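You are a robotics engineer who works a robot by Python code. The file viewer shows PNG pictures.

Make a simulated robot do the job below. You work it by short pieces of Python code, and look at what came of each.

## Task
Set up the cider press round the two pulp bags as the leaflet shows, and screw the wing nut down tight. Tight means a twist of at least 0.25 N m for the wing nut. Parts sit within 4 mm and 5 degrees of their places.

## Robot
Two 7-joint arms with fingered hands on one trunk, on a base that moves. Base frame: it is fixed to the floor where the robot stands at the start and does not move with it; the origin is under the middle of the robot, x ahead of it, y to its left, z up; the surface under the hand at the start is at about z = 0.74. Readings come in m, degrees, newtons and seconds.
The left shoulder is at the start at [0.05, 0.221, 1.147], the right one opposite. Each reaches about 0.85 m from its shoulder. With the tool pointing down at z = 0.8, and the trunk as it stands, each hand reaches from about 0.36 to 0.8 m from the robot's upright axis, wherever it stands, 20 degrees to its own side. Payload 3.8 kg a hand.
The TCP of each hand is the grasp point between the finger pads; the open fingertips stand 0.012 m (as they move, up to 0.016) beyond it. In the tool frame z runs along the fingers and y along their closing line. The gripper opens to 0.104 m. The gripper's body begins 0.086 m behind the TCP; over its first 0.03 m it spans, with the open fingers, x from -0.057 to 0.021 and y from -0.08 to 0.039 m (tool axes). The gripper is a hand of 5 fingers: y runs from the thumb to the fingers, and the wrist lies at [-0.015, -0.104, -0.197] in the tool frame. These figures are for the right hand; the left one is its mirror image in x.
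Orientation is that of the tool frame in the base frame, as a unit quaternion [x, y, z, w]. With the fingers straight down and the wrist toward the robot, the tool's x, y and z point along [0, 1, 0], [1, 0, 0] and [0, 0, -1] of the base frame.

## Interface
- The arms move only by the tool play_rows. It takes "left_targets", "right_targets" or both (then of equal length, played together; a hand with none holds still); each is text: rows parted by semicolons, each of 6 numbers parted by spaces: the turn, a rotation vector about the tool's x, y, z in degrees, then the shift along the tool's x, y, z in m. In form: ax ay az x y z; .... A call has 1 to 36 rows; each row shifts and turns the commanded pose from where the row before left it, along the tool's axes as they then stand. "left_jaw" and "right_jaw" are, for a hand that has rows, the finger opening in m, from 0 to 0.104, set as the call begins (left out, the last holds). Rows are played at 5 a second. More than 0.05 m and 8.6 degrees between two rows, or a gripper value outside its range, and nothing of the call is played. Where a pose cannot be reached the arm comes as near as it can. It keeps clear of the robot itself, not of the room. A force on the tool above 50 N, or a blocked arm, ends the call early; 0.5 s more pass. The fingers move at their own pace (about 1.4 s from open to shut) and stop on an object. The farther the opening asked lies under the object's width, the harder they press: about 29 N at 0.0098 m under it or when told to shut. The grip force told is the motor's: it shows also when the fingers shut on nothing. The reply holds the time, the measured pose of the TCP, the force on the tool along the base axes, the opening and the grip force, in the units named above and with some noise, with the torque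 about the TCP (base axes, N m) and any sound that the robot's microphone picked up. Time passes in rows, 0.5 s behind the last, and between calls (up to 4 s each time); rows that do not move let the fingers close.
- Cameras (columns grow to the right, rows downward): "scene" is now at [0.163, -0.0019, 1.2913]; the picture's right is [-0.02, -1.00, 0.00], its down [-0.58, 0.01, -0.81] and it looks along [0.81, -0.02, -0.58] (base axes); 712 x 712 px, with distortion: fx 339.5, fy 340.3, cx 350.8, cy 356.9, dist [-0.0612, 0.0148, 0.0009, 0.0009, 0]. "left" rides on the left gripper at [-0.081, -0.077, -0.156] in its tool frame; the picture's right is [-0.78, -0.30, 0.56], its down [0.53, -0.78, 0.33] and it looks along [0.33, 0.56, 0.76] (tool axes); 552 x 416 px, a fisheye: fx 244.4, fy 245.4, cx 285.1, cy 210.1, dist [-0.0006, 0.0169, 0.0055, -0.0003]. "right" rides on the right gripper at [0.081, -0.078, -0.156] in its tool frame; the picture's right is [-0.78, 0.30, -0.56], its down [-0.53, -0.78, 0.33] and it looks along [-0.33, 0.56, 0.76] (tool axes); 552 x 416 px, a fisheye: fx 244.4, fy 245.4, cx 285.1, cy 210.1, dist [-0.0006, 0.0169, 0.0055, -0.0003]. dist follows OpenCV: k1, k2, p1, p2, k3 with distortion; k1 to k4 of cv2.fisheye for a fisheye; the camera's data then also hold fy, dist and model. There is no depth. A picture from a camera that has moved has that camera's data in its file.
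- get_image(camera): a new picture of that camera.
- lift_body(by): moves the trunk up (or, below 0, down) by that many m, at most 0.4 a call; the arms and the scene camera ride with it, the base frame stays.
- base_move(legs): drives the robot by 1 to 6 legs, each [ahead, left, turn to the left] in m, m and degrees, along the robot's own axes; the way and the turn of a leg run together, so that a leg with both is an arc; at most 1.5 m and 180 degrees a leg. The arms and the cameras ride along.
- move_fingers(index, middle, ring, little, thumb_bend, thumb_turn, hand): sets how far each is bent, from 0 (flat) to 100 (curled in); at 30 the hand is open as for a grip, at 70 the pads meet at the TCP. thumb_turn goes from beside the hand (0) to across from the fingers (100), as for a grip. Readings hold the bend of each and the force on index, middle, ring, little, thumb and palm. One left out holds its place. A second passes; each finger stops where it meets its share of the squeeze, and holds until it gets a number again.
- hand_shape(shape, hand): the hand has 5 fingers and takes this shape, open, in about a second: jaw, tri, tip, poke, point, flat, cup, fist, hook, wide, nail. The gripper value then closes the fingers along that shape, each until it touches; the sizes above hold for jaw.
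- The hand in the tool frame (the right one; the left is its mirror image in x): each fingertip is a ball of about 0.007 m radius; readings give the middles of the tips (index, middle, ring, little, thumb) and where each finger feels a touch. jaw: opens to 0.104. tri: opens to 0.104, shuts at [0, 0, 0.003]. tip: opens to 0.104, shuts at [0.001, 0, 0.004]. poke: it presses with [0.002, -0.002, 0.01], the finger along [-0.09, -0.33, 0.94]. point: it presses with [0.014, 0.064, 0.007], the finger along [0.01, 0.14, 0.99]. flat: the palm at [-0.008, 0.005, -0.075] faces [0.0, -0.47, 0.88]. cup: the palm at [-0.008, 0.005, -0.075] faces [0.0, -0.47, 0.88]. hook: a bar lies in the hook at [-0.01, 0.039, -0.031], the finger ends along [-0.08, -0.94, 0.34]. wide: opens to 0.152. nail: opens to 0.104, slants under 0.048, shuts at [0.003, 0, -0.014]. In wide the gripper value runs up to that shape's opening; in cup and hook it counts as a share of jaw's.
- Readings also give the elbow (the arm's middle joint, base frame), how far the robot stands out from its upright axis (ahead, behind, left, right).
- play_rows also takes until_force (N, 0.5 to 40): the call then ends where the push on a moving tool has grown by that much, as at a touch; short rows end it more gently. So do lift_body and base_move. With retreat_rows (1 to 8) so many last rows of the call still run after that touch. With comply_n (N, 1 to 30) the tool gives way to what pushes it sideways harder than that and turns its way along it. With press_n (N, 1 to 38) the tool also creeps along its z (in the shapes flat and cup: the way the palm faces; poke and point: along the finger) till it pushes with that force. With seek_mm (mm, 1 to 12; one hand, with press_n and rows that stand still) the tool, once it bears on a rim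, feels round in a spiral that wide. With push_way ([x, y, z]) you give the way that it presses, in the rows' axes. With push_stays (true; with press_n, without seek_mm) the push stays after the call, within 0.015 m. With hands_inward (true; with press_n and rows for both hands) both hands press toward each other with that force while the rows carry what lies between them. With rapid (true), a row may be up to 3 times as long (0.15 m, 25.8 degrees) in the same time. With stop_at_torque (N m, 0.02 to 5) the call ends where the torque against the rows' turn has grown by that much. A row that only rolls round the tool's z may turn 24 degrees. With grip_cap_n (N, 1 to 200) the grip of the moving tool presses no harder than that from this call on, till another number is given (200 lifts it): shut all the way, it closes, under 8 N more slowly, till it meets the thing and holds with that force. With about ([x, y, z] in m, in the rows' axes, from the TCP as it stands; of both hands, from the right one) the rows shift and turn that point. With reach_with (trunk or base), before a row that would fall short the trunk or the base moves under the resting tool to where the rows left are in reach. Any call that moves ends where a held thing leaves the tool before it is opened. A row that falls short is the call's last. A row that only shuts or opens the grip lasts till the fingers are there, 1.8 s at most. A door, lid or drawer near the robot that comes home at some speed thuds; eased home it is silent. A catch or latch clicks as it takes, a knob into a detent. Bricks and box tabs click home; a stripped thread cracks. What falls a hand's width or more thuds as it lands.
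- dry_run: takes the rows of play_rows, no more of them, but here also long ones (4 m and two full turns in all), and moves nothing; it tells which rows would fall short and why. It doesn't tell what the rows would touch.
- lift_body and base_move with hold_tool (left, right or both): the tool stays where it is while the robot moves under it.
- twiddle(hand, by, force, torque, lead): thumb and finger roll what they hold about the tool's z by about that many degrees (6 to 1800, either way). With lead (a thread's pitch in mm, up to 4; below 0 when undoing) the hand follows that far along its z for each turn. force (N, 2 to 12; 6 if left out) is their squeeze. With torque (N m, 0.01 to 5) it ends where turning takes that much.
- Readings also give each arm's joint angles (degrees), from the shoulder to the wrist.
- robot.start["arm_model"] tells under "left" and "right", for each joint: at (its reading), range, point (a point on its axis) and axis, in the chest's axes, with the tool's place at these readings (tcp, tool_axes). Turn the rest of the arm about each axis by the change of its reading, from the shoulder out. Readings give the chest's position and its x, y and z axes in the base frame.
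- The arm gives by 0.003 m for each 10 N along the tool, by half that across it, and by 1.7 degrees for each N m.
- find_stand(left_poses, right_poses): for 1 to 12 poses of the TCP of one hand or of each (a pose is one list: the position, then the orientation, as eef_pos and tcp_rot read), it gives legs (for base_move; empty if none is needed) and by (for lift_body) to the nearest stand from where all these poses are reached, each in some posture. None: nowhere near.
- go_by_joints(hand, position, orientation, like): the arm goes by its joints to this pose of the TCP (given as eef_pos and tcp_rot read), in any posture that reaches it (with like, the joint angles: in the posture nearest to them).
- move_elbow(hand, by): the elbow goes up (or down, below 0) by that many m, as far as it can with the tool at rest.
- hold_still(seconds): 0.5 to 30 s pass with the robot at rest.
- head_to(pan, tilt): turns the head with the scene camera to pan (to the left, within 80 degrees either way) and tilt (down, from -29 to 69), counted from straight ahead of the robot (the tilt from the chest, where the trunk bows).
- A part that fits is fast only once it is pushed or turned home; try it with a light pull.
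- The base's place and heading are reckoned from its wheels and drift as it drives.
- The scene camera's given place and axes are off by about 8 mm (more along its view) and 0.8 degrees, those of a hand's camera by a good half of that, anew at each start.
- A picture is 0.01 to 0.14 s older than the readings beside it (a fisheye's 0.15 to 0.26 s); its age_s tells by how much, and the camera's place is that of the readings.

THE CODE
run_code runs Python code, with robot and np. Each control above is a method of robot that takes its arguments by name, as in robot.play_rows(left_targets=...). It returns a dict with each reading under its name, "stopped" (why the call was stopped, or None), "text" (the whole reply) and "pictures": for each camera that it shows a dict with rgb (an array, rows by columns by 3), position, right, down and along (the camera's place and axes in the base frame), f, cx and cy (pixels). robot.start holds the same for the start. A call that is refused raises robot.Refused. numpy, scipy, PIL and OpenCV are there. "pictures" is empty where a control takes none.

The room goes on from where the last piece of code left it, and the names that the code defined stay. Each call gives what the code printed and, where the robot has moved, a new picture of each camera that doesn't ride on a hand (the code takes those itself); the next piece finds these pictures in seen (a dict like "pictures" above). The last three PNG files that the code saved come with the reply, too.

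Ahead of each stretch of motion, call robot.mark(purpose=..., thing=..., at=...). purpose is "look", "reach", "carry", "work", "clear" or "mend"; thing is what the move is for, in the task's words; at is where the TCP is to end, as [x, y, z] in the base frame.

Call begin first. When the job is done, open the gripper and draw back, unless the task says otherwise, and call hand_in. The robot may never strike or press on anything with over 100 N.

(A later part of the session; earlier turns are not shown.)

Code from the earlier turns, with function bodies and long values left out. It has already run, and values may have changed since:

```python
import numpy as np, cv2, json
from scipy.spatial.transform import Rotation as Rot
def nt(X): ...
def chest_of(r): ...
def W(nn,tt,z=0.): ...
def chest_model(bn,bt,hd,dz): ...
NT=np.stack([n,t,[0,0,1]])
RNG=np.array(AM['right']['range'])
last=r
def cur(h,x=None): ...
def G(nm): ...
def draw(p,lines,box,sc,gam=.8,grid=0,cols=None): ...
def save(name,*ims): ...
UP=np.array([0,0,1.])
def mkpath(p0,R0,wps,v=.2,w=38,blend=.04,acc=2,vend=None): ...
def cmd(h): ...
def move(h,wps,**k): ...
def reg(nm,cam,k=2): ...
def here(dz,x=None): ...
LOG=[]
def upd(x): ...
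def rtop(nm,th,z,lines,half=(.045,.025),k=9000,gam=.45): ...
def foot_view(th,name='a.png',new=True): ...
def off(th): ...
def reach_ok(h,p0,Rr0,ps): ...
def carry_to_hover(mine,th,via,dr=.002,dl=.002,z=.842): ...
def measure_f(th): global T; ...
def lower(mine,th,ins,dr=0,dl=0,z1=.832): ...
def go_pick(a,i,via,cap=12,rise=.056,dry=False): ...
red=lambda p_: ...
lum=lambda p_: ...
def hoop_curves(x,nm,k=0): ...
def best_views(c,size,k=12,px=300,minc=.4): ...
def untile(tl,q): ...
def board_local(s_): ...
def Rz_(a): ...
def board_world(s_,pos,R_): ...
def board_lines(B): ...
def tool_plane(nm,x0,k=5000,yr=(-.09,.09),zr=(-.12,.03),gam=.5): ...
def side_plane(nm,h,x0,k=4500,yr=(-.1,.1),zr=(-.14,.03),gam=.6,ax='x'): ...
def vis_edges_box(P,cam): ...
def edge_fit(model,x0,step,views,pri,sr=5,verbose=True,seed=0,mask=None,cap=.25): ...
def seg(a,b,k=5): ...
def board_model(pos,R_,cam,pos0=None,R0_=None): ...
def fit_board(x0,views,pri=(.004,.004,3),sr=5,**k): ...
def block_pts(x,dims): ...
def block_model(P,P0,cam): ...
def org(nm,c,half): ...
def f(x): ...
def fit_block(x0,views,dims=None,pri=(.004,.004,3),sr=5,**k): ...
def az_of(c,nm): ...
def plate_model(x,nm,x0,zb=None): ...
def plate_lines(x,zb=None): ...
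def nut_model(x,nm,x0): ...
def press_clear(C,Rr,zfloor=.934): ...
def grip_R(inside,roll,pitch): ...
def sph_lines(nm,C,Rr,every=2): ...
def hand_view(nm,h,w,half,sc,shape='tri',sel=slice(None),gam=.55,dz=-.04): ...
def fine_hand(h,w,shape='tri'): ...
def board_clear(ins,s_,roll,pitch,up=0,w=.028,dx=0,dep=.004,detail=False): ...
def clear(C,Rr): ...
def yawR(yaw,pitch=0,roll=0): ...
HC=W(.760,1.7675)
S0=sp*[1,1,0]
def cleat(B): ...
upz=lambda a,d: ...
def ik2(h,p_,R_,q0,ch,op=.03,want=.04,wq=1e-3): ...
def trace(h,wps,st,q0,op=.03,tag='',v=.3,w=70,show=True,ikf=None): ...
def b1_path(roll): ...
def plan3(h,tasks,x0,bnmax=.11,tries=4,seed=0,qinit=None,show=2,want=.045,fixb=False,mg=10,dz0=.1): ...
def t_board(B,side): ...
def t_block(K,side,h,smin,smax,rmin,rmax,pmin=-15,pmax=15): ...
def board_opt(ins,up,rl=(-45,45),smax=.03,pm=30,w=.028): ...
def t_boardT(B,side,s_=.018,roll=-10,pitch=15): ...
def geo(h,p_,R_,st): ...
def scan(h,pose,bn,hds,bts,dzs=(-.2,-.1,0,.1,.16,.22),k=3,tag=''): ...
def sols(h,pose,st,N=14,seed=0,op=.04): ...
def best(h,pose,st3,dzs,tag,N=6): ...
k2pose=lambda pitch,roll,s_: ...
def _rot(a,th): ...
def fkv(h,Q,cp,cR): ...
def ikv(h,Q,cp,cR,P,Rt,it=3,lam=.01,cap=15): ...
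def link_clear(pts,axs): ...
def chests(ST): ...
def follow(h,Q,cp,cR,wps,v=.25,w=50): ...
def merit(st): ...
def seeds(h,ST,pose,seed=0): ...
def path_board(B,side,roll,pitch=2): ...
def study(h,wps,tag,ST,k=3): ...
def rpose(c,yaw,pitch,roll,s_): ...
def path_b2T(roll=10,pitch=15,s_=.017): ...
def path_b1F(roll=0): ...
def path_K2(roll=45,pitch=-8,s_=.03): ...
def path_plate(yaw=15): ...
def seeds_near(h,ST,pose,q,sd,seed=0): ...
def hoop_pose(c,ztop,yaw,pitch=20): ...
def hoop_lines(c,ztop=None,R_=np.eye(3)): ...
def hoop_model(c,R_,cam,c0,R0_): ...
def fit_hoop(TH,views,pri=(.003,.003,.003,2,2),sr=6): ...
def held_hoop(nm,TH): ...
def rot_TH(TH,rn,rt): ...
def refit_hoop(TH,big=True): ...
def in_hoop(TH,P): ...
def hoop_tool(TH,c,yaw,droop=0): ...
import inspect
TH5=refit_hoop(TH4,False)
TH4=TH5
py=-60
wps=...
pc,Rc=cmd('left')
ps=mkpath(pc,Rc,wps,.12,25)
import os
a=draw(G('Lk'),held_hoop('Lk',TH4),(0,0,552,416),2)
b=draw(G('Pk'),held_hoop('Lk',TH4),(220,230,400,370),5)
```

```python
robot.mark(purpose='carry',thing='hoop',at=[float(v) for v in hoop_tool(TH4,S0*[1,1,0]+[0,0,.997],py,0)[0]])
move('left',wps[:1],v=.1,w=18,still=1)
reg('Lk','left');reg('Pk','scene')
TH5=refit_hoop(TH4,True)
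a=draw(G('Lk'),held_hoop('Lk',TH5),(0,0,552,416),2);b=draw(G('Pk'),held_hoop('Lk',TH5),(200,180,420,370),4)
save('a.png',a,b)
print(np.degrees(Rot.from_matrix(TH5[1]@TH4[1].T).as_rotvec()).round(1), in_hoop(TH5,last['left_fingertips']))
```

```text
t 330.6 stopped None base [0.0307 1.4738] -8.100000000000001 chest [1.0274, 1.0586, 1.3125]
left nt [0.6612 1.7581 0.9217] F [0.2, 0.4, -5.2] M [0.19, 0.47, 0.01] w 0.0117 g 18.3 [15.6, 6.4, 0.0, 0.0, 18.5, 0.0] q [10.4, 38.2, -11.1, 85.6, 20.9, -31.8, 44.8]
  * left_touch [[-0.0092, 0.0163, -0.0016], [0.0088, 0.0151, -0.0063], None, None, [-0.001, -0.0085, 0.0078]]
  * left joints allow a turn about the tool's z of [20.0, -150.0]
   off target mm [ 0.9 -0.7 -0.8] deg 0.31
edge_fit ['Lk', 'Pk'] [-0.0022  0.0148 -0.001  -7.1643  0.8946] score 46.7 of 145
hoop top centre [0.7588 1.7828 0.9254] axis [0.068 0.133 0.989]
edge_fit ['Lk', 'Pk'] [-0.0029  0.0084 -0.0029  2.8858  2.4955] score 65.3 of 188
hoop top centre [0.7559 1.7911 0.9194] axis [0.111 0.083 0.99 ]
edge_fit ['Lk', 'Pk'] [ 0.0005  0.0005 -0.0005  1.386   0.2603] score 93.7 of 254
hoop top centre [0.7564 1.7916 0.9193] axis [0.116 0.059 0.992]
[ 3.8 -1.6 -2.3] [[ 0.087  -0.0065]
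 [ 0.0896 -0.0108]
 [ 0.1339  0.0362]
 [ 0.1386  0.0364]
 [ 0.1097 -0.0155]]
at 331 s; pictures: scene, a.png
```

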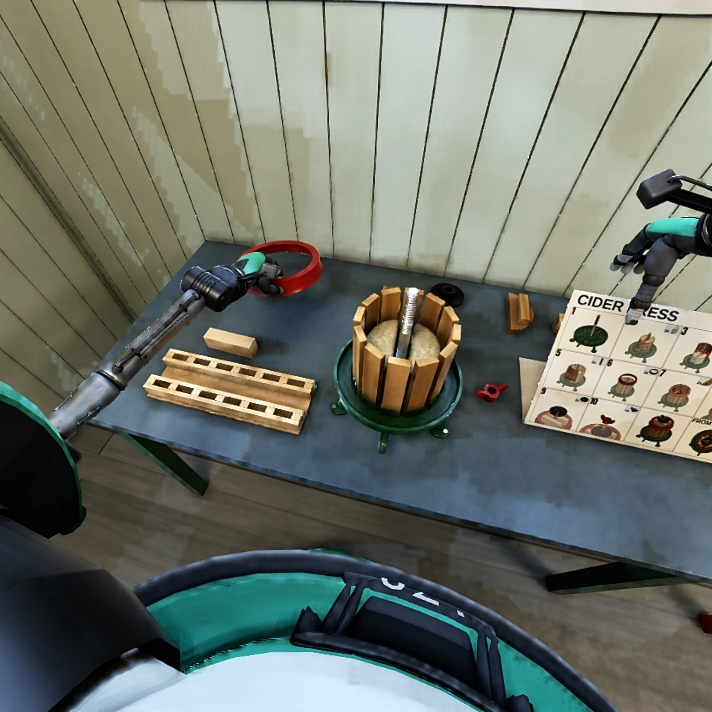

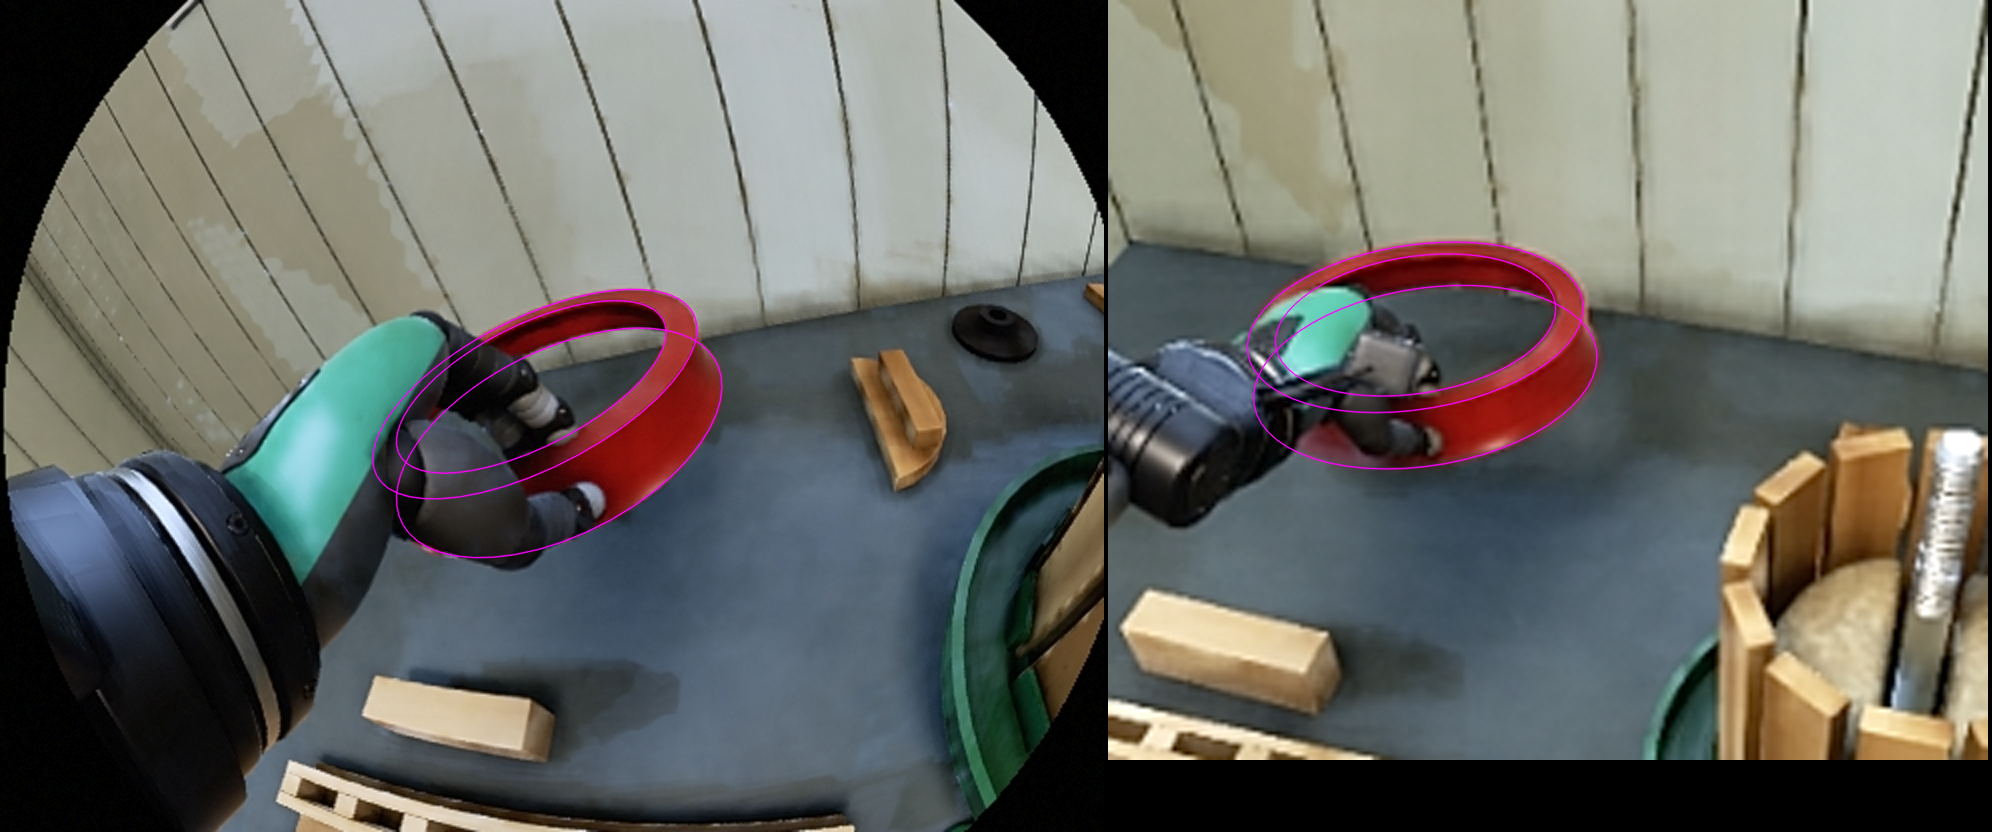

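```python
reg('Lk','left');reg('Pk','scene')
TH6=refit_hoop(TH5,True);TH6=refit_hoop(TH6,False)
a=draw(G('Lk'),held_hoop('Lk',TH6),(160,120,400,320),4);b=draw(G('Lk'),[],(160,120,400,320),4)
save('a.png',a,b)
print(TH4[0],TH5[0],TH6[0])
print(np.degrees(Rot.from_matrix(TH6[1]@TH4[1].T).as_rotvec()).round(1), in_hoop(TH6,last['left_fingertips']),in_hoop(TH6,last['left_touch'][:2]+last['left_touch'][4:]) if last['left_touch'][1] else '')
print(last['text'])
```

```text
edge_fit ['Lk', 'Pk'] [-0.0003  0.0004  0.0001  0.152   0.112 ] score 93.2 of 250
hoop top centre [0.7562 1.7921 0.9193] axis [0.117 0.057 0.991]
edge_fit ['Lk', 'Pk'] [-0.0003  0.      0.0002  0.0737 -0.0004] score 93.0 of 250
hoop top centre [0.7559 1.7921 0.9195] axis [0.117 0.055 0.992]
edge_fit ['Lk', 'Pk'] [0. 0. 0. 0. 0.] score 93.1 of 250
hoop top centre [0.7559 1.7921 0.9195] axis [0.117 0.055 0.992]
edge_fit ['Lk', 'Pk'] [0. 0. 0. 0. 0.] score 93.1 of 250
hoop top centre [0.7559 1.7921 0.9195] axis [0.117 0.055 0.992]
[-0.01    0.0953  0.0298] [0.0167 0.0948 0.0305] [0.0171 0.0945 0.03  ]
[ 3.8 -1.3 -2.2] [[ 0.0867 -0.0067]
 [ 0.0891 -0.0111]
 [ 0.1334  0.0357]
 [ 0.138   0.0359]
 [ 0.1093 -0.0157]] [[ 0.0884  0.0005]
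 [ 0.0877 -0.0016]
 [ 0.1049 -0.0208]]
time_s: 330.6
left_eef_pos: [1.6969, 0.8054, 0.9217]
left_tcp_rot: [0.843, 0.48, -0.072, 0.23]
left_contact_force: [0.2, 0.4, -5.2]
left_moment: [0.19, 0.47, 0.01]
left_gripper_width: 0.0117
left_grip_force: 18.3
left_shape: tri
left_bend: [62.0, 70.0, 100.0, 100.0, 67.0, 100.0]
left_finger forces: [15.6, 6.4, 0.0, 0.0, 18.5, 0.0]
left_fingertips: [[-0.008, 0.0149, 0.0057], [0.0092, 0.0096, 0.0019], [0.0248, -0.0042, -0.0663], [0.0362, -0.0046, -0.0708], [-0.0057, -0.01, 0.0027]]
left_touch: [[-0.0092, 0.0163, -0.0016], [0.0088, 0.0151, -0.0063], -, -, [-0.001, -0.0085, 0.0078]]
left_joint angles: [10.4, 38.2, -11.1, 85.6, 20.9, -31.8, 44.8]
left_elbow: [1.4051, 1.2204, 1.0863]
right_eef_pos: [1.2129, 0.4474, 1.1047]
right_tcp_rot: [0.945, 0.328, 0.002, 0.001]
right_contact_force: [0.3, 0.7, 0.3]
right_moment: [-0.03, 0.0, -0.03]
right_gripper_width: 0.1038
right_grip_force: 0.0
right_shape: jaw
right_bend: [30.0, 30.0, 30.0, 30.0, 30.0, 97.0]
right_finger forces: [0.1, 0.1, 0.1, 0.0, 0.1, 0.0]
right_fingertips: [[0.0059, 0.0585, 0.0039], [-0.0111, 0.0597, 0.0041], [-0.0281, 0.059, 0.0], [-0.0432, 0.0571, -0.0191], [0.0001, -0.0593, 0.0015]]
right_joint angles: [38.6, 20.2, -11.7, 98.2, 20.2, -94.2, 13.8]
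right_elbow: [0.9212, 0.6831, 1.1094]
left joints allow a turn about the tool's z of: [20.0, -150.0]
trunk travel left (down, up): [-0.381, 0.075]
robot x, y, heading: [1.0459, 1.0388, -52.1]
stands out: [0.647, 0.373, 0.467, 0.383]
chest position: [1.0274, 1.0586, 1.3125]
chest axes: [[0.6161, -0.7875, -0.0171], [0.7876, 0.6162, -0.0004], [0.0108, -0.0132, 0.9999]]
head pan, tilt: [19.9, 51.9]
stops so far: 2
at 331 s; pictures: a.png
```

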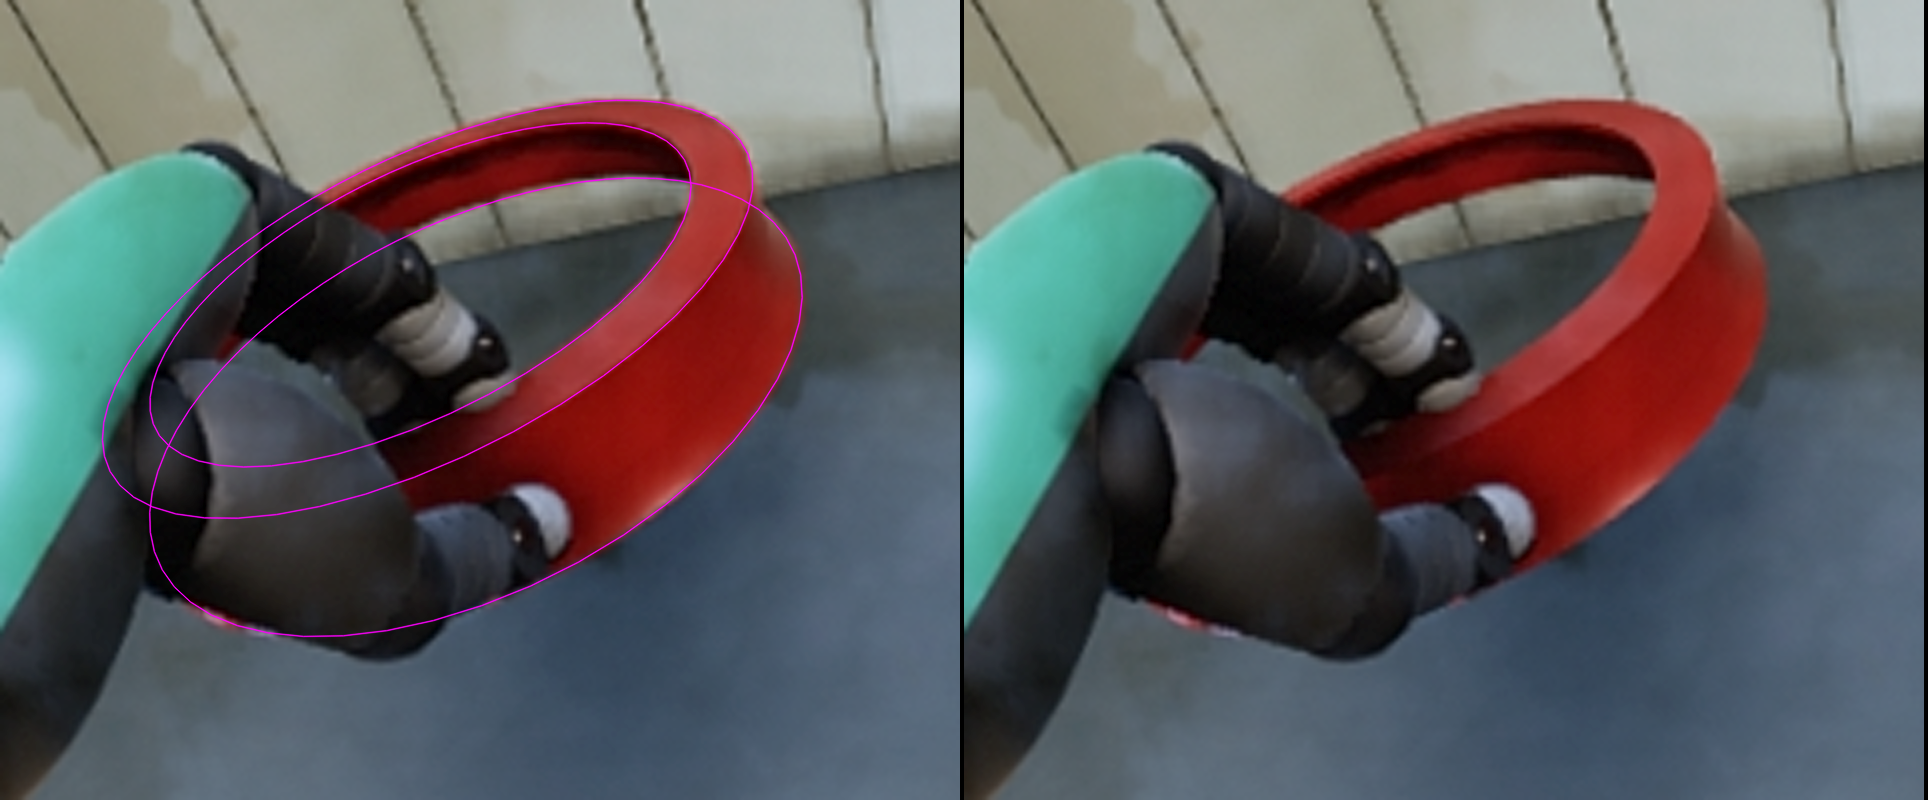

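```python
pt,Rt=cur('left')
def ball(p,cam,r=.007):
    d=p-cam;d/=np.linalg.norm(d);u=np.cross(d,UP);u/=np.linalg.norm(u);v=np.cross(d,u);an=np.linspace(0,2*np.pi,25)
    return p+r*(np.cos(an)[:,None]*u+np.sin(an)[:,None]*v)
tips=pt+np.array(last['left_fingertips'])@Rt.T
ls=[ball(q,G('Lk')['position']) for q in tips[[0,1,4]]]+[[pt+Rt@np.array(q)] for q in last['left_touch'] if q]
a=draw(G('Lk'),ls,(230,170,330,280),8,gam=.6);b=draw(G('Lk'),[],(230,170,330,280),8,gam=.6)
save('a.png',a,b)
for x_ in LOG[-12:]:
    print(x_['time_s'],x_['left_bend'],x_['left_finger forces'],x_['left_fingertips'][0],x_['left_fingertips'][1],x_['left_fingertips'][4],x_['left_moment'])
```

```text
307.4 [68.0, 70.0, 100.0, 100.0, 65.0, 100.0] [4.4, 8.2, 0.1, 0.1, 12.8, 0.0] [-0.0086, 0.0091, 0.0035] [0.0094, 0.0065, 0.0027] [-0.001, -0.0143, 0.0036] [-0.01, 0.0, -0.02]
309.8 [68.0, 70.0, 100.0, 100.0, 65.0, 100.0] [4.4, 7.8, 0.0, 0.0, 12.6, 0.0] [-0.0086, 0.0091, 0.0035] [0.0091, 0.0084, 0.0032] [0.0005, -0.0152, 0.0036] [0.02, 0.03, 0.01]
314.7 [54.0, 55.0, 95.0, 96.0, 54.0, 100.0] [0.0, 0.0, 0.0, 0.0, 0.0, 0.1] [-0.0096, 0.0273, 0.0039] [0.0086, 0.0265, 0.0042] [-0.0005, -0.0281, 0.0032] [-0.02, 0.01, -0.01]
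316.0 [54.0, 55.0, 95.0, 96.0, 54.0, 100.0] [0.1, 0.1, 0.1, 0.0, 0.0, 0.1] [-0.0096, 0.0273, 0.0039] [0.0086, 0.0265, 0.0042] [-0.0005, -0.0281, 0.0032] [-0.02, -0.01, -0.01]
318.9 [54.0, 55.0, 95.0, 96.0, 54.0, 100.0] [0.0, 0.0, 0.1, 0.0, 0.0, 0.0] [-0.0096, 0.0273, 0.0039] [0.0086, 0.0265, 0.0042] [-0.0005, -0.0281, 0.0032] [0.01, -0.01, 0.0]
321.8 [64.0, 65.0, 100.0, 100.0, 67.0, 100.0] [10.6, 7.4, 0.0, 0.1, 17.7, 0.0] [-0.008, 0.0142, 0.0033] [0.0089, 0.0152, 0.003] [-0.0009, -0.0089, 0.0028] [0.12, 0.29, 0.06]
324.5 [63.0, 62.0, 100.0, 100.0, 66.0, 100.0] [11.8, 13.9, 0.1, 0.0, 23.1, 0.0] [-0.008, 0.0156, 0.0039] [0.008, 0.0176, 0.0047] [0.0013, -0.01, 0.0024] [0.3, 0.42, 0.02]
325.3 [64.0, 67.0, 100.0, 100.0, 67.0, 100.0] [17.1, 13.4, 0.1, 0.0, 28.1, 0.1] [-0.007, 0.0153, 0.0041] [0.0103, 0.013, 0.0022] [-0.0024, -0.0102, 0.0019] [0.26, 0.48, 0.03]
326.3 [68.0, 68.0, 100.0, 100.0, 67.0, 100.0] [14.5, 15.5, 0.0, 0.1, 27.9, 0.0] [-0.009, 0.0103, 0.0027] [0.0087, 0.0138, 0.0013] [0.0063, -0.0068, 0.0007] [0.43, 0.33, -0.01]
327.5 [63.0, 69.0, 100.0, 100.0, 67.0, 100.0] [13.9, 11.1, 0.0, 0.1, 21.4, 0.0] [-0.0099, 0.0144, 0.0044] [0.0085, 0.0111, 0.0015] [-0.0029, -0.0084, 0.0018] [0.31, 0.44, -0.01]
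328.5 [63.0, 68.0, 100.0, 100.0, 67.0, 100.0] [13.8, 10.6, 0.0, 0.0, 20.7, 0.1] [-0.0099, 0.0144, 0.0044] [0.0086, 0.0122, 0.0023] [-0.002, -0.0075, 0.002] [0.28, 0.45, -0.01]
330.6 [62.0, 70.0, 100.0, 100.0, 67.0, 100.0] [15.6, 6.4, 0.0, 0.0, 18.5, 0.0] [-0.008, 0.0149, 0.0057] [0.0092, 0.0096, 0.0019] [-0.0057, -0.01, 0.0027] [0.19, 0.47, 0.01]
at 331 s; pictures: a.png
```

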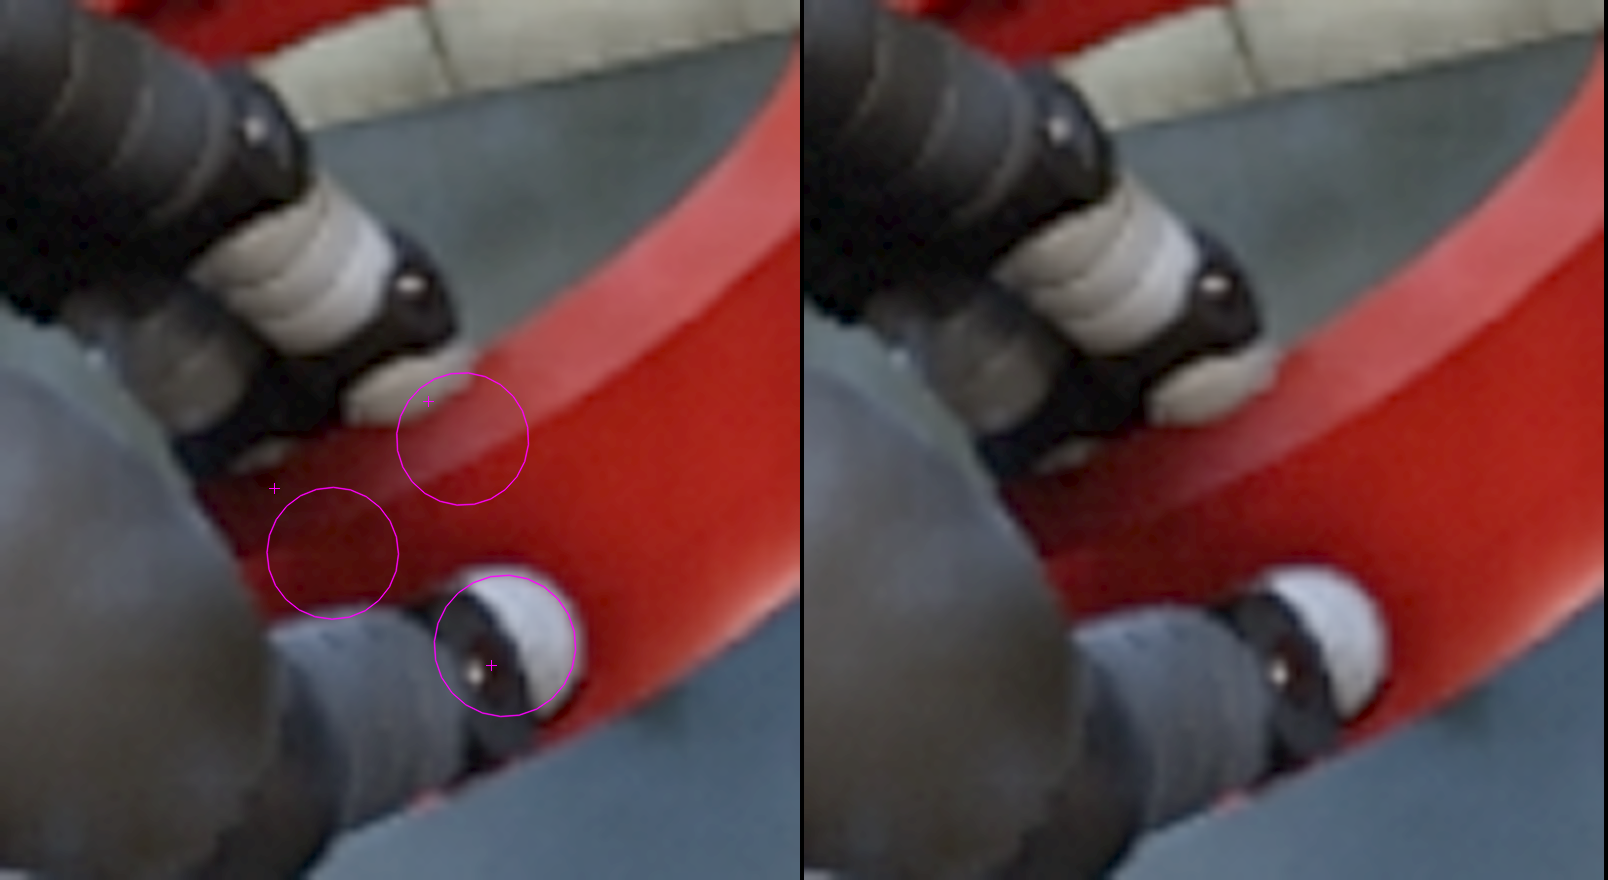

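```python
TH4=TH6
pc,Rc=cmd('left')
for py in (-35,-45,-55):
    wps=[hoop_tool(TH4,W(.70,1.70,1.10),(py+20)/2+5,5),hoop_tool(TH4,W(.60,1.54,1.118),py+5,4),hoop_tool(TH4,S0*[1,1,0]+[0,0,1.10],py,4),hoop_tool(TH4,S0*[1,1,0]+[0,0,1.042],py,4)]
    ps=mkpath(pc,Rc,wps,.14,28,acc=3)
    print(py,len(ps),reach_ok('left',pc,Rc,ps)[:60])
    cp,cR=chest_of(last)
    Q,st=follow('left',np.array([last['left_joint angles']]),cp,cR,[(pc,Rc)]+wps+[hoop_tool(TH4,S0*[1,1,0]+[0,0,.99],py,4)])
    print(Q.round(0),{k:v.round(3) for k,v in st.items()},nt(wps[-1][0]).round(3))
```

```text
-35 20 every row is in reach
left fingertips at the last pose, as n
Traceback (most recent call last):
  File "code189", line 8, in <module>
    Q,st=follow('left',np.array([last['left_joint angles']]),cp,cR,[(pc,Rc)]+wps+[hoop_tool(TH4,S0*[1,1,0]+[0,0,.99],py,4)])
         ~~~~~~^^^^^^^^^^^^^^^^^^^^^^^^^^^^^^^^^^^^^^^^^^^^^^^^^^^^^^^^^^^^^^^^^^^^^^^^^^^^^^^^^^^^^^^^^^^^^^^^^^^^^^^^^^^^^
  File "code168", line 29, in follow
    Qn,e,pts,axs=ikv(h,Q,cp,cR,p_[None],R_[None]);a,b,c=link_clear(pts,axs);st['err']=np.maximum(st['err'],e);st['dq']=np.maximum(st['dq'],abs(Qn-Q).max(1));Q=Qn
                 ~~~^^^^^^^^^^^^^^^^^^^^^^^^^^^^^
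  File "code168", line 11, in ikv
    T_,RT,pts,axs=fkv(h,Q,cp,cR);e=np.hstack([P-T_,.3*Rot.from_matrix(Rt@RT.transpose(0,2,1)).as_rotvec()])
                  ~~~^^^^^^^^^^^
  File "code168", line 7, in fkv
    Ri=_rot(a,np.radians(Q[:,i]-m['at'][i]));p_=np.einsum('nij,nj->ni',R_,c-Ri@c)+p_;R_=R_@Ri
                                                ~~~~~~~~~^^^^^^^^^^^^^^^^^^^^^^^^
ValueError: einstein sum subscripts string contains too many subscripts for operand 0
at 331 s; pictures: scene
```

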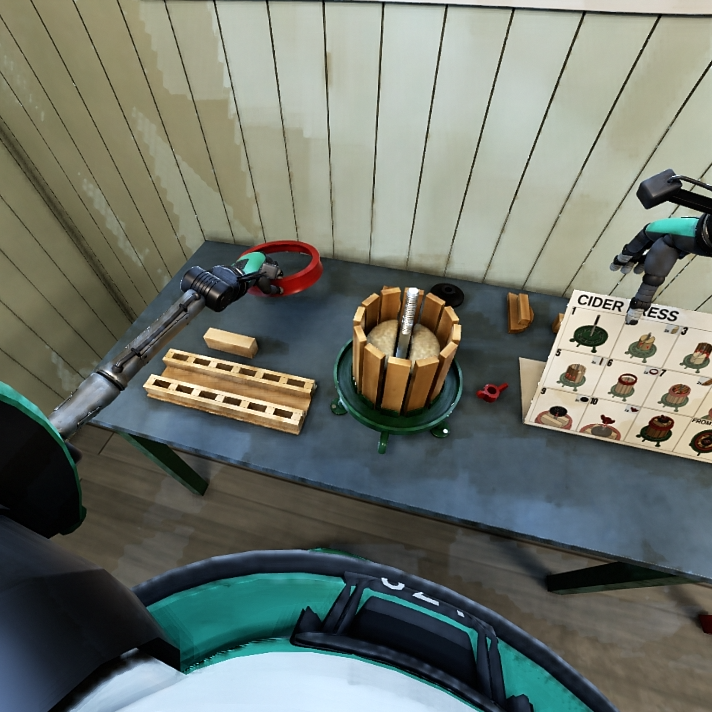

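```python
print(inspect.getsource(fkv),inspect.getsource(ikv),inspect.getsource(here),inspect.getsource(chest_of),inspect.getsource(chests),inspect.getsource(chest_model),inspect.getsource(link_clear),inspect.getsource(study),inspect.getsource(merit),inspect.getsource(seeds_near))
cp,cR=chest_of(last);cp=np.array(cp)[None];cR=np.array(cR)[None]
for py in (-35,-45,-55):
    wps=[hoop_tool(TH4,W(.70,1.70,1.10),(py+20)/2+5,5),hoop_tool(TH4,W(.60,1.54,1.118),py+5,4),hoop_tool(TH4,S0*[1,1,0]+[0,0,1.10],py,4),hoop_tool(TH4,S0*[1,1,0]+[0,0,1.042],py,4)]
    Q,st=follow('left',np.array([last['left_joint angles']]),cp,cR,[(pc,Rc)]+wps+[hoop_tool(TH4,S0*[1,1,0]+[0,0,.99],py,4)])
    print(py,Q.round(0),{k:v.round(3) for k,v in st.items()},nt(wps[-1][0]).round(3))
print(RNG)
```

```text
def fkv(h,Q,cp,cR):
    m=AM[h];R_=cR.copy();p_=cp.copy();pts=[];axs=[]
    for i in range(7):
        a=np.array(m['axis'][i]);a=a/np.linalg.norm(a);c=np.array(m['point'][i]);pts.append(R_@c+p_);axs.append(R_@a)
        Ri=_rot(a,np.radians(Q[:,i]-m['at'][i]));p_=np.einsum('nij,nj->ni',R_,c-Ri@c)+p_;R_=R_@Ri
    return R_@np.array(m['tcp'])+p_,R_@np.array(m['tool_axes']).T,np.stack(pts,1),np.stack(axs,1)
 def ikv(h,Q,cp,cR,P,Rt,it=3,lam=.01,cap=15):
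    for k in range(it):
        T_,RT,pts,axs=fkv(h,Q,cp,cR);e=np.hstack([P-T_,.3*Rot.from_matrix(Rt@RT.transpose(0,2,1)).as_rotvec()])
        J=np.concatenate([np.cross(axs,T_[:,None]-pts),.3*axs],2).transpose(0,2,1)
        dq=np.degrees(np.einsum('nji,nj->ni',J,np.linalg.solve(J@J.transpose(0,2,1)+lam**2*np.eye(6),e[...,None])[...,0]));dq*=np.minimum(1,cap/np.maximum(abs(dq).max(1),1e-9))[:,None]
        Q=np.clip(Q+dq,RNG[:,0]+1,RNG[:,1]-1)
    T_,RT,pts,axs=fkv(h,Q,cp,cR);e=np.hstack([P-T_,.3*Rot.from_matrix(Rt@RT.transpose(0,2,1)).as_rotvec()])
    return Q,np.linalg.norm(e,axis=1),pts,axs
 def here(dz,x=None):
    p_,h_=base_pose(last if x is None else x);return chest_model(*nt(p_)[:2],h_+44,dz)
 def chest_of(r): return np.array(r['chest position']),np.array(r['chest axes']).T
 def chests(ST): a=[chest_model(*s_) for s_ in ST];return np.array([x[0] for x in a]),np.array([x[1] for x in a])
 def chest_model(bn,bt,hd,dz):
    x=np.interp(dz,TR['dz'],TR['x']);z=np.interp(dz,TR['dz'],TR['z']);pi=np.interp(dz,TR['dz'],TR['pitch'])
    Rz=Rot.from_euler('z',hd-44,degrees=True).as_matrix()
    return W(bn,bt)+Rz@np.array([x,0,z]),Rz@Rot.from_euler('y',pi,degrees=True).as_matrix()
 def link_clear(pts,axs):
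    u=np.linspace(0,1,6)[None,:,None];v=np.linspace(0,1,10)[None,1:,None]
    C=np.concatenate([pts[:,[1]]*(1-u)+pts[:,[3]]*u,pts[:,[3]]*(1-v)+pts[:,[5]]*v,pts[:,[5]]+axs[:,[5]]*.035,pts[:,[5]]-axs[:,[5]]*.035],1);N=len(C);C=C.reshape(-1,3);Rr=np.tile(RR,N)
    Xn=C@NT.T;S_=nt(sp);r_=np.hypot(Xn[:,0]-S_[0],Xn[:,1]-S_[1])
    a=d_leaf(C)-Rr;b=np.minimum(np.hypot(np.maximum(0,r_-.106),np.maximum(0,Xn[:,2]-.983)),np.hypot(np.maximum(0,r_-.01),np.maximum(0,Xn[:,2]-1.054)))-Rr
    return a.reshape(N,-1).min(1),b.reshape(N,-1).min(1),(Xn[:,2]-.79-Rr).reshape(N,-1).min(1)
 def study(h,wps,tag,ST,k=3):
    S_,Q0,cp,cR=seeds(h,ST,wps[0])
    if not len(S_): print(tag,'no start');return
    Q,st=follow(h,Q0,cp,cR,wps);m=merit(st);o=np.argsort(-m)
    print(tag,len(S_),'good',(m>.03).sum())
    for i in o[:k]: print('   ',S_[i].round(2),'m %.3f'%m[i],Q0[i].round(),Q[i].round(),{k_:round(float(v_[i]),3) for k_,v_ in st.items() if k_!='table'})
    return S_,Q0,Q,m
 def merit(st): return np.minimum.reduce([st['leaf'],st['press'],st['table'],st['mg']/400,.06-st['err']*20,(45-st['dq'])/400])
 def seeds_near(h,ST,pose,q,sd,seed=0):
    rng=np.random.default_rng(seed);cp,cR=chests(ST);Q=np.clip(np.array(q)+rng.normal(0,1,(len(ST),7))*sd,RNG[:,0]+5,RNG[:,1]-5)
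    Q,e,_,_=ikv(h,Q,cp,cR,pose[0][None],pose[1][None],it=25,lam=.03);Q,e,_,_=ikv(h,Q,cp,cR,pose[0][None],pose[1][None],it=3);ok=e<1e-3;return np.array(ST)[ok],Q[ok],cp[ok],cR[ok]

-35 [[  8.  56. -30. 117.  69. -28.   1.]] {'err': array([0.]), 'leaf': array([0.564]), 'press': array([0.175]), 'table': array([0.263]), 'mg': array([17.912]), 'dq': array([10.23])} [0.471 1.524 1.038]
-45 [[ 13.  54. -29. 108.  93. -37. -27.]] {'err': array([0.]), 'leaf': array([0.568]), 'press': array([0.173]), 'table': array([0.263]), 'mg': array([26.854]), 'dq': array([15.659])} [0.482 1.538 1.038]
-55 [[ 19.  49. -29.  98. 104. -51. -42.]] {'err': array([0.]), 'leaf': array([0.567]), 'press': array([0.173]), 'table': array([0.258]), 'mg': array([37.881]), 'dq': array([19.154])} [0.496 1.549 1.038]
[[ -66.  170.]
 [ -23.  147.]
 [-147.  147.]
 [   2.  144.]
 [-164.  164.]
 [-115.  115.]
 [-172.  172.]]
at 331 s; pictures: none, as the robot has not moved
```

```python
py=-50
wps=[hoop_tool(TH4,W(.71,1.71,1.09),-5,5),hoop_tool(TH4,W(.61,1.55,1.12),py+12,4),hoop_tool(TH4,S0*[1,1,0]+[0,0,1.11],py,4),hoop_tool(TH4,S0*[1,1,0]+[0,0,1.045],py,4)]
ps=mkpath(pc,Rc,wps,.13,24,acc=3)
low=[]
for p_,R_ in ps:
    c=p_+R_@TH4[0];L=np.vstack(hoop_lines(c,c[2],R_@TH4[1]));d=np.hypot(*(L-S0)[:,:2].T)
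    low.append((round(d.min(),3),round(L[:,2].min(),3)))
print(low)
txt=reach_ok('left',pc,Rc,ps);assert txt.startswith('every')
move('left',wps,v=.13,w=24,acc=3,still=1)
reg('Lk','left');reg('Pk','scene')
TH5=refit_hoop(TH4,True);TH5=refit_hoop(TH5,True)
a=draw(G('Lk'),held_hoop('Lk',TH5),(0,0,552,416),2);b=draw(G('Pk'),held_hoop('Lk',TH5),(310,200,510,420),4)
save('a.png',a,b)
print(nt(S0), in_hoop(TH5,last['left_fingertips']))
```

```text
[(np.float64(0.272), np.float64(0.879)), (np.float64(0.266), np.float64(0.891)), (np.float64(0.256), np.float64(0.91)), (np.float64(0.243), np.float64(0.934)), (np.float64(0.23), np.float64(0.959)), (np.float64(0.217), np.float64(0.983)), (np.float64(0.204), np.float64(1.008)), (np.float64(0.188), np.float64(1.029)), (np.float64(0.168), np.float64(1.044)), (np.float64(0.145), np.float64(1.053)), (np.float64(0.119), np.float64(1.058)), (np.float64(0.093), np.float64(1.062)), (np.float64(0.066), np.float64(1.067)), (np.float64(0.04), np.float64(1.071)), (np.float64(0.012), np.float64(1.075)), (np.float64(0.007), np.float64(1.076)), (np.float64(0.026), np.float64(1.075)), (np.float64(0.054), np.float64(1.069)), (np.float64(0.073), np.float64(1.057)), (np.float64(0.083), np.float64(1.04)), (np.float64(0.084), np.float64(1.021)), (np.float64(0.084), np.float64(1.009)), (np.float64(0.084), np.float64(1.004))]
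t 335.5 stopped None base [0.0307 1.4738] -8.100000000000001 chest [1.027, 1.0586, 1.3125]
left nt [0.4881 1.5447 1.0409] F [0.8, 0.8, -6.2] M [0.51, -0.13, -0.01] w 0.0117 g 17.6 [15.2, 8.0, 0.0, 0.0, 21.4, 0.0] q [17.0, 53.4, -23.6, 109.3, 96.2, -48.7, -25.8]
  * left_touch [[-0.01, 0.0116, 0.002], [0.0092, 0.0167, -0.0035], None, None, [0.002, -0.0098, 0.0068]]
  * left joints allow a turn about the tool's z of [160.0, -170.0]
   off target mm [-0.7  0.9 -0.3] deg 0.31
edge_fit ['Lk', 'Pk'] [ 0.0005 -0.005  -0.0026  2.2196  3.0425] score 46.9 of 182
hoop top centre [0.5533 1.4627 1.0352] axis [ 0.099 -0.097  0.99 ]
edge_fit ['Lk', 'Pk'] [ 0.0037 -0.0035  0.      0.6462  0.6854] score 67.2 of 247
hoop top centre [0.5569 1.4593 1.0335] axis [ 0.111 -0.108  0.988]
edge_fit ['Lk', 'Pk'] [ 0.0005 -0.0004 -0.0007  0.2673 -0.4604] score 64.1 of 232
hoop top centre [0.5575 1.459  1.033 ] axis [ 0.103 -0.113  0.988]
edge_fit ['Lk', 'Pk'] [ 0.0022 -0.0051  0.0047  1.5294  6.0687] score 68.2 of 238
hoop top centre [0.5583 1.4541 1.0282] axis [ 0.207 -0.139  0.968]
edge_fit ['Lk', 'Pk'] [-0.0013 -0.0012  0.0025  0.8258 -0.2407] score 62.3 of 218
hoop top centre [0.5571 1.4532 1.0296] axis [ 0.203 -0.153  0.967]
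edge_fit ['Lk', 'Pk'] [-0.0005 -0.0002  0.0004  0.2147  0.0003] score 63.1 of 219
hoop top centre [0.5566 1.453  1.0297] axis [ 0.203 -0.157  0.967]
[0.5534 1.4667 0.    ] [[ 0.1026 -0.0094]
 [ 0.1001 -0.0142]
 [ 0.1551  0.0267]
 [ 0.1595  0.0275]
 [ 0.1215 -0.0263]]
at 336 s; pictures: scene, a.png
```

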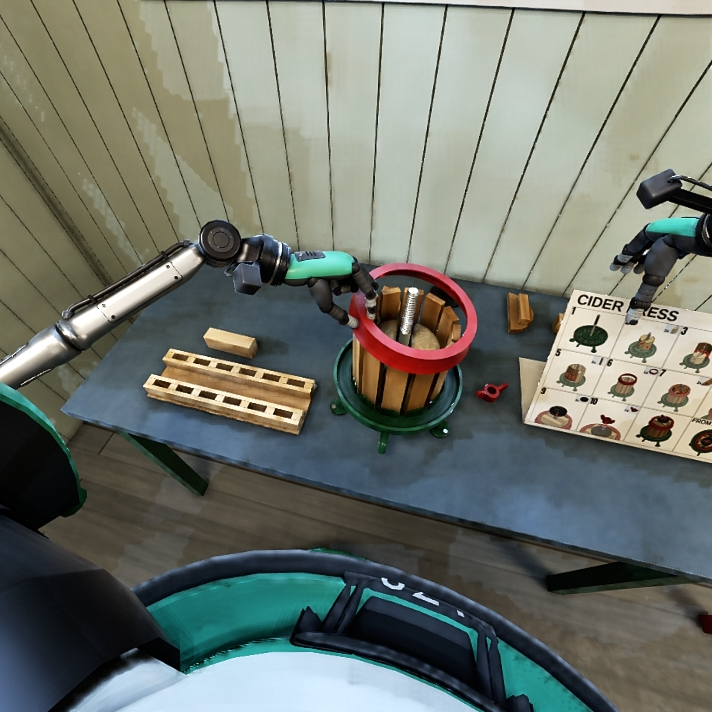

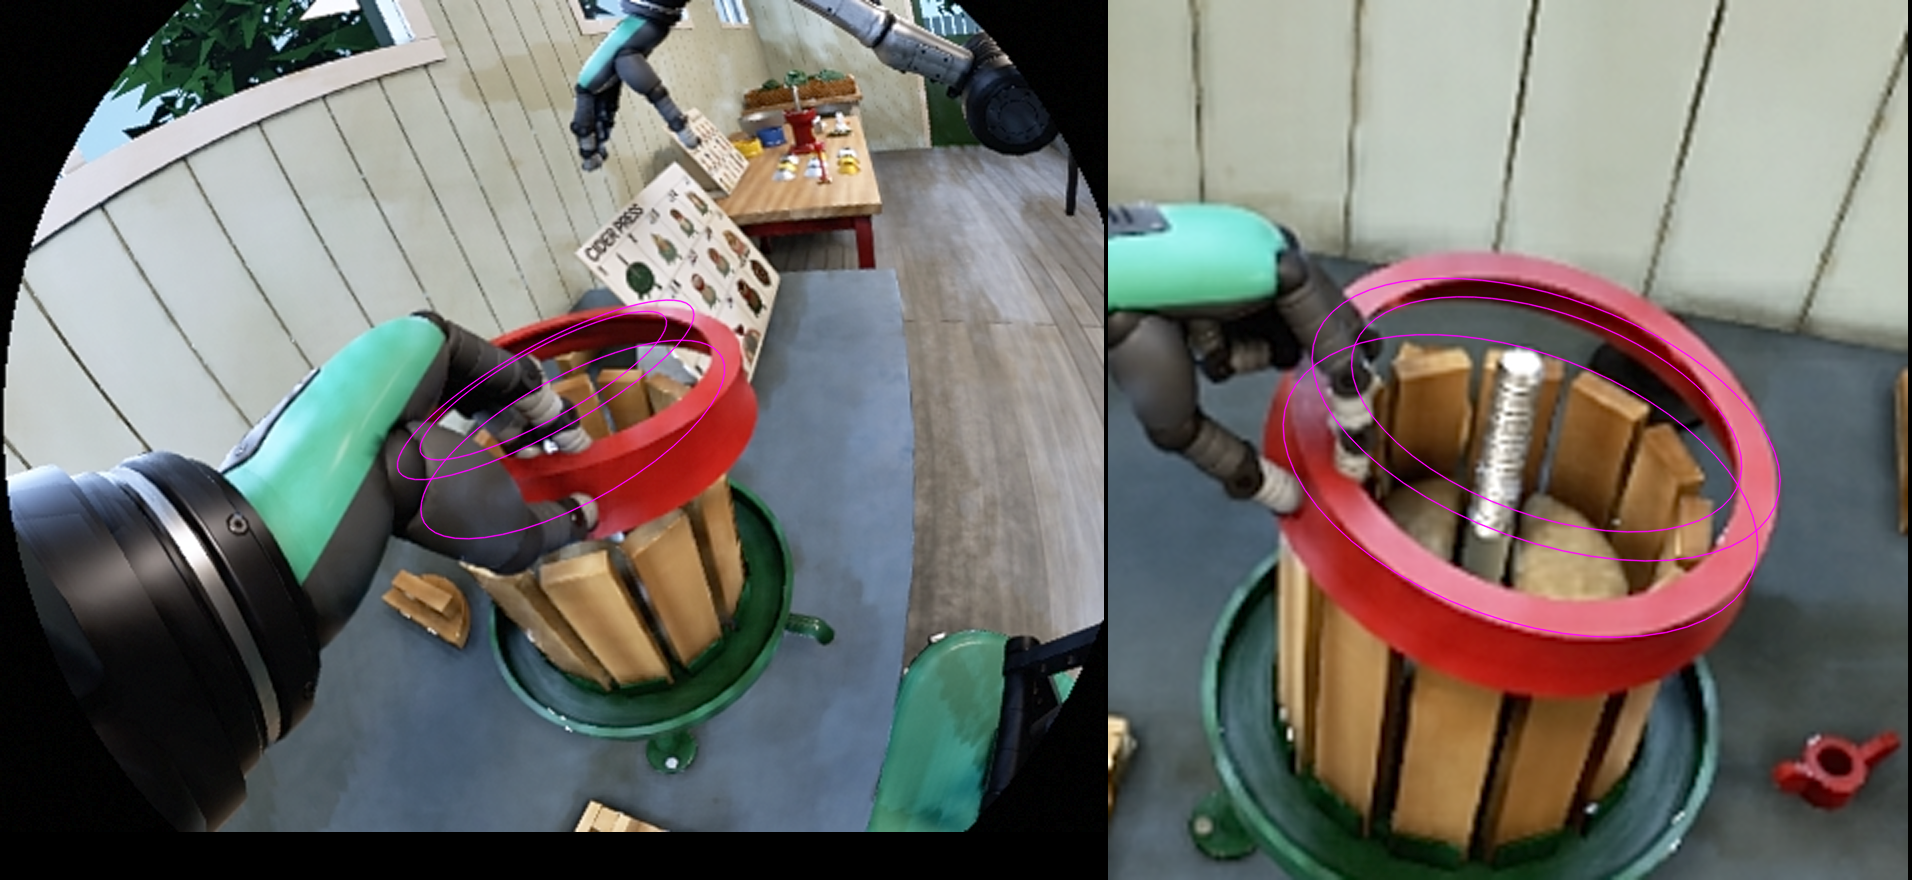

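```python
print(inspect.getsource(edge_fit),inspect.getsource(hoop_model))
reg('Lk','left');reg('Pk','scene')
a=draw(G('Lk'),[],(200,120,420,320),5,grid=20);b=draw(G('Pk'),[],(330,250,490,410),6,grid=20)
save('a.png',a,b)
```

```text
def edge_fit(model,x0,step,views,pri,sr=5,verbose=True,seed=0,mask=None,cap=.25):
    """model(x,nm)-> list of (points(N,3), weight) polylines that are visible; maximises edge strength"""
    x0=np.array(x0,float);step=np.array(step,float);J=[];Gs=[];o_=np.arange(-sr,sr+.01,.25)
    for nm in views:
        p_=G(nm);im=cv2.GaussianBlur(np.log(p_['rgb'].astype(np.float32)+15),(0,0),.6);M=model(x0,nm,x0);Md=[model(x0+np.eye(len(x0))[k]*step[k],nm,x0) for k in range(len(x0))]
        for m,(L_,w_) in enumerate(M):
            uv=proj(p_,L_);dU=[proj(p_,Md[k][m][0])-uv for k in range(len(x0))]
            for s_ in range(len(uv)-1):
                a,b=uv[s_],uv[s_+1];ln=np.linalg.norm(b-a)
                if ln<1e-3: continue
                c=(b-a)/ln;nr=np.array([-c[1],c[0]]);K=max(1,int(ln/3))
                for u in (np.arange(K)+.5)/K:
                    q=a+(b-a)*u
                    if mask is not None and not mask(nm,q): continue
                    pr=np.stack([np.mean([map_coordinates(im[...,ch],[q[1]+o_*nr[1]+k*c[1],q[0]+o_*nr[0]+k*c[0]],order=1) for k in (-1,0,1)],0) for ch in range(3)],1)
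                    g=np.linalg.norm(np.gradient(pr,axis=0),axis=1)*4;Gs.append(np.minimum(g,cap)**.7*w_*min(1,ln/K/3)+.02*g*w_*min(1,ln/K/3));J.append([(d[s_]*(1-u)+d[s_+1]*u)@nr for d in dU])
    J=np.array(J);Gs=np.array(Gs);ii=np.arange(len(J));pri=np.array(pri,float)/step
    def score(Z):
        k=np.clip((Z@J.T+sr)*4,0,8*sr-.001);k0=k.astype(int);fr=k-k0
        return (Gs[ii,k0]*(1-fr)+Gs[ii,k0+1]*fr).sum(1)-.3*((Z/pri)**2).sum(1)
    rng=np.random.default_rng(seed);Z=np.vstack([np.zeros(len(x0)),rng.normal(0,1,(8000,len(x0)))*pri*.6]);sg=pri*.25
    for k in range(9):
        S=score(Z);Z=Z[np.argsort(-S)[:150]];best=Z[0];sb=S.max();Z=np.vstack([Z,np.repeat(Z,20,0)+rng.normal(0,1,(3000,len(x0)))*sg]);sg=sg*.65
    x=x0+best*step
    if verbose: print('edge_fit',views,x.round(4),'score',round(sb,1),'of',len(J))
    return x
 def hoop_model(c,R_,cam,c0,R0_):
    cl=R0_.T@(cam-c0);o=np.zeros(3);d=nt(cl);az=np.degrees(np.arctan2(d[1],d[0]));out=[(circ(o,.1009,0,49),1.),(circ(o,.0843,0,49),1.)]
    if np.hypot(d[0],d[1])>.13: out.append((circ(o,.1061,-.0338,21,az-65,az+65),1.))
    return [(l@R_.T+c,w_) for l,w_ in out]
at 336 s; pictures: none, as the robot has not moved
```

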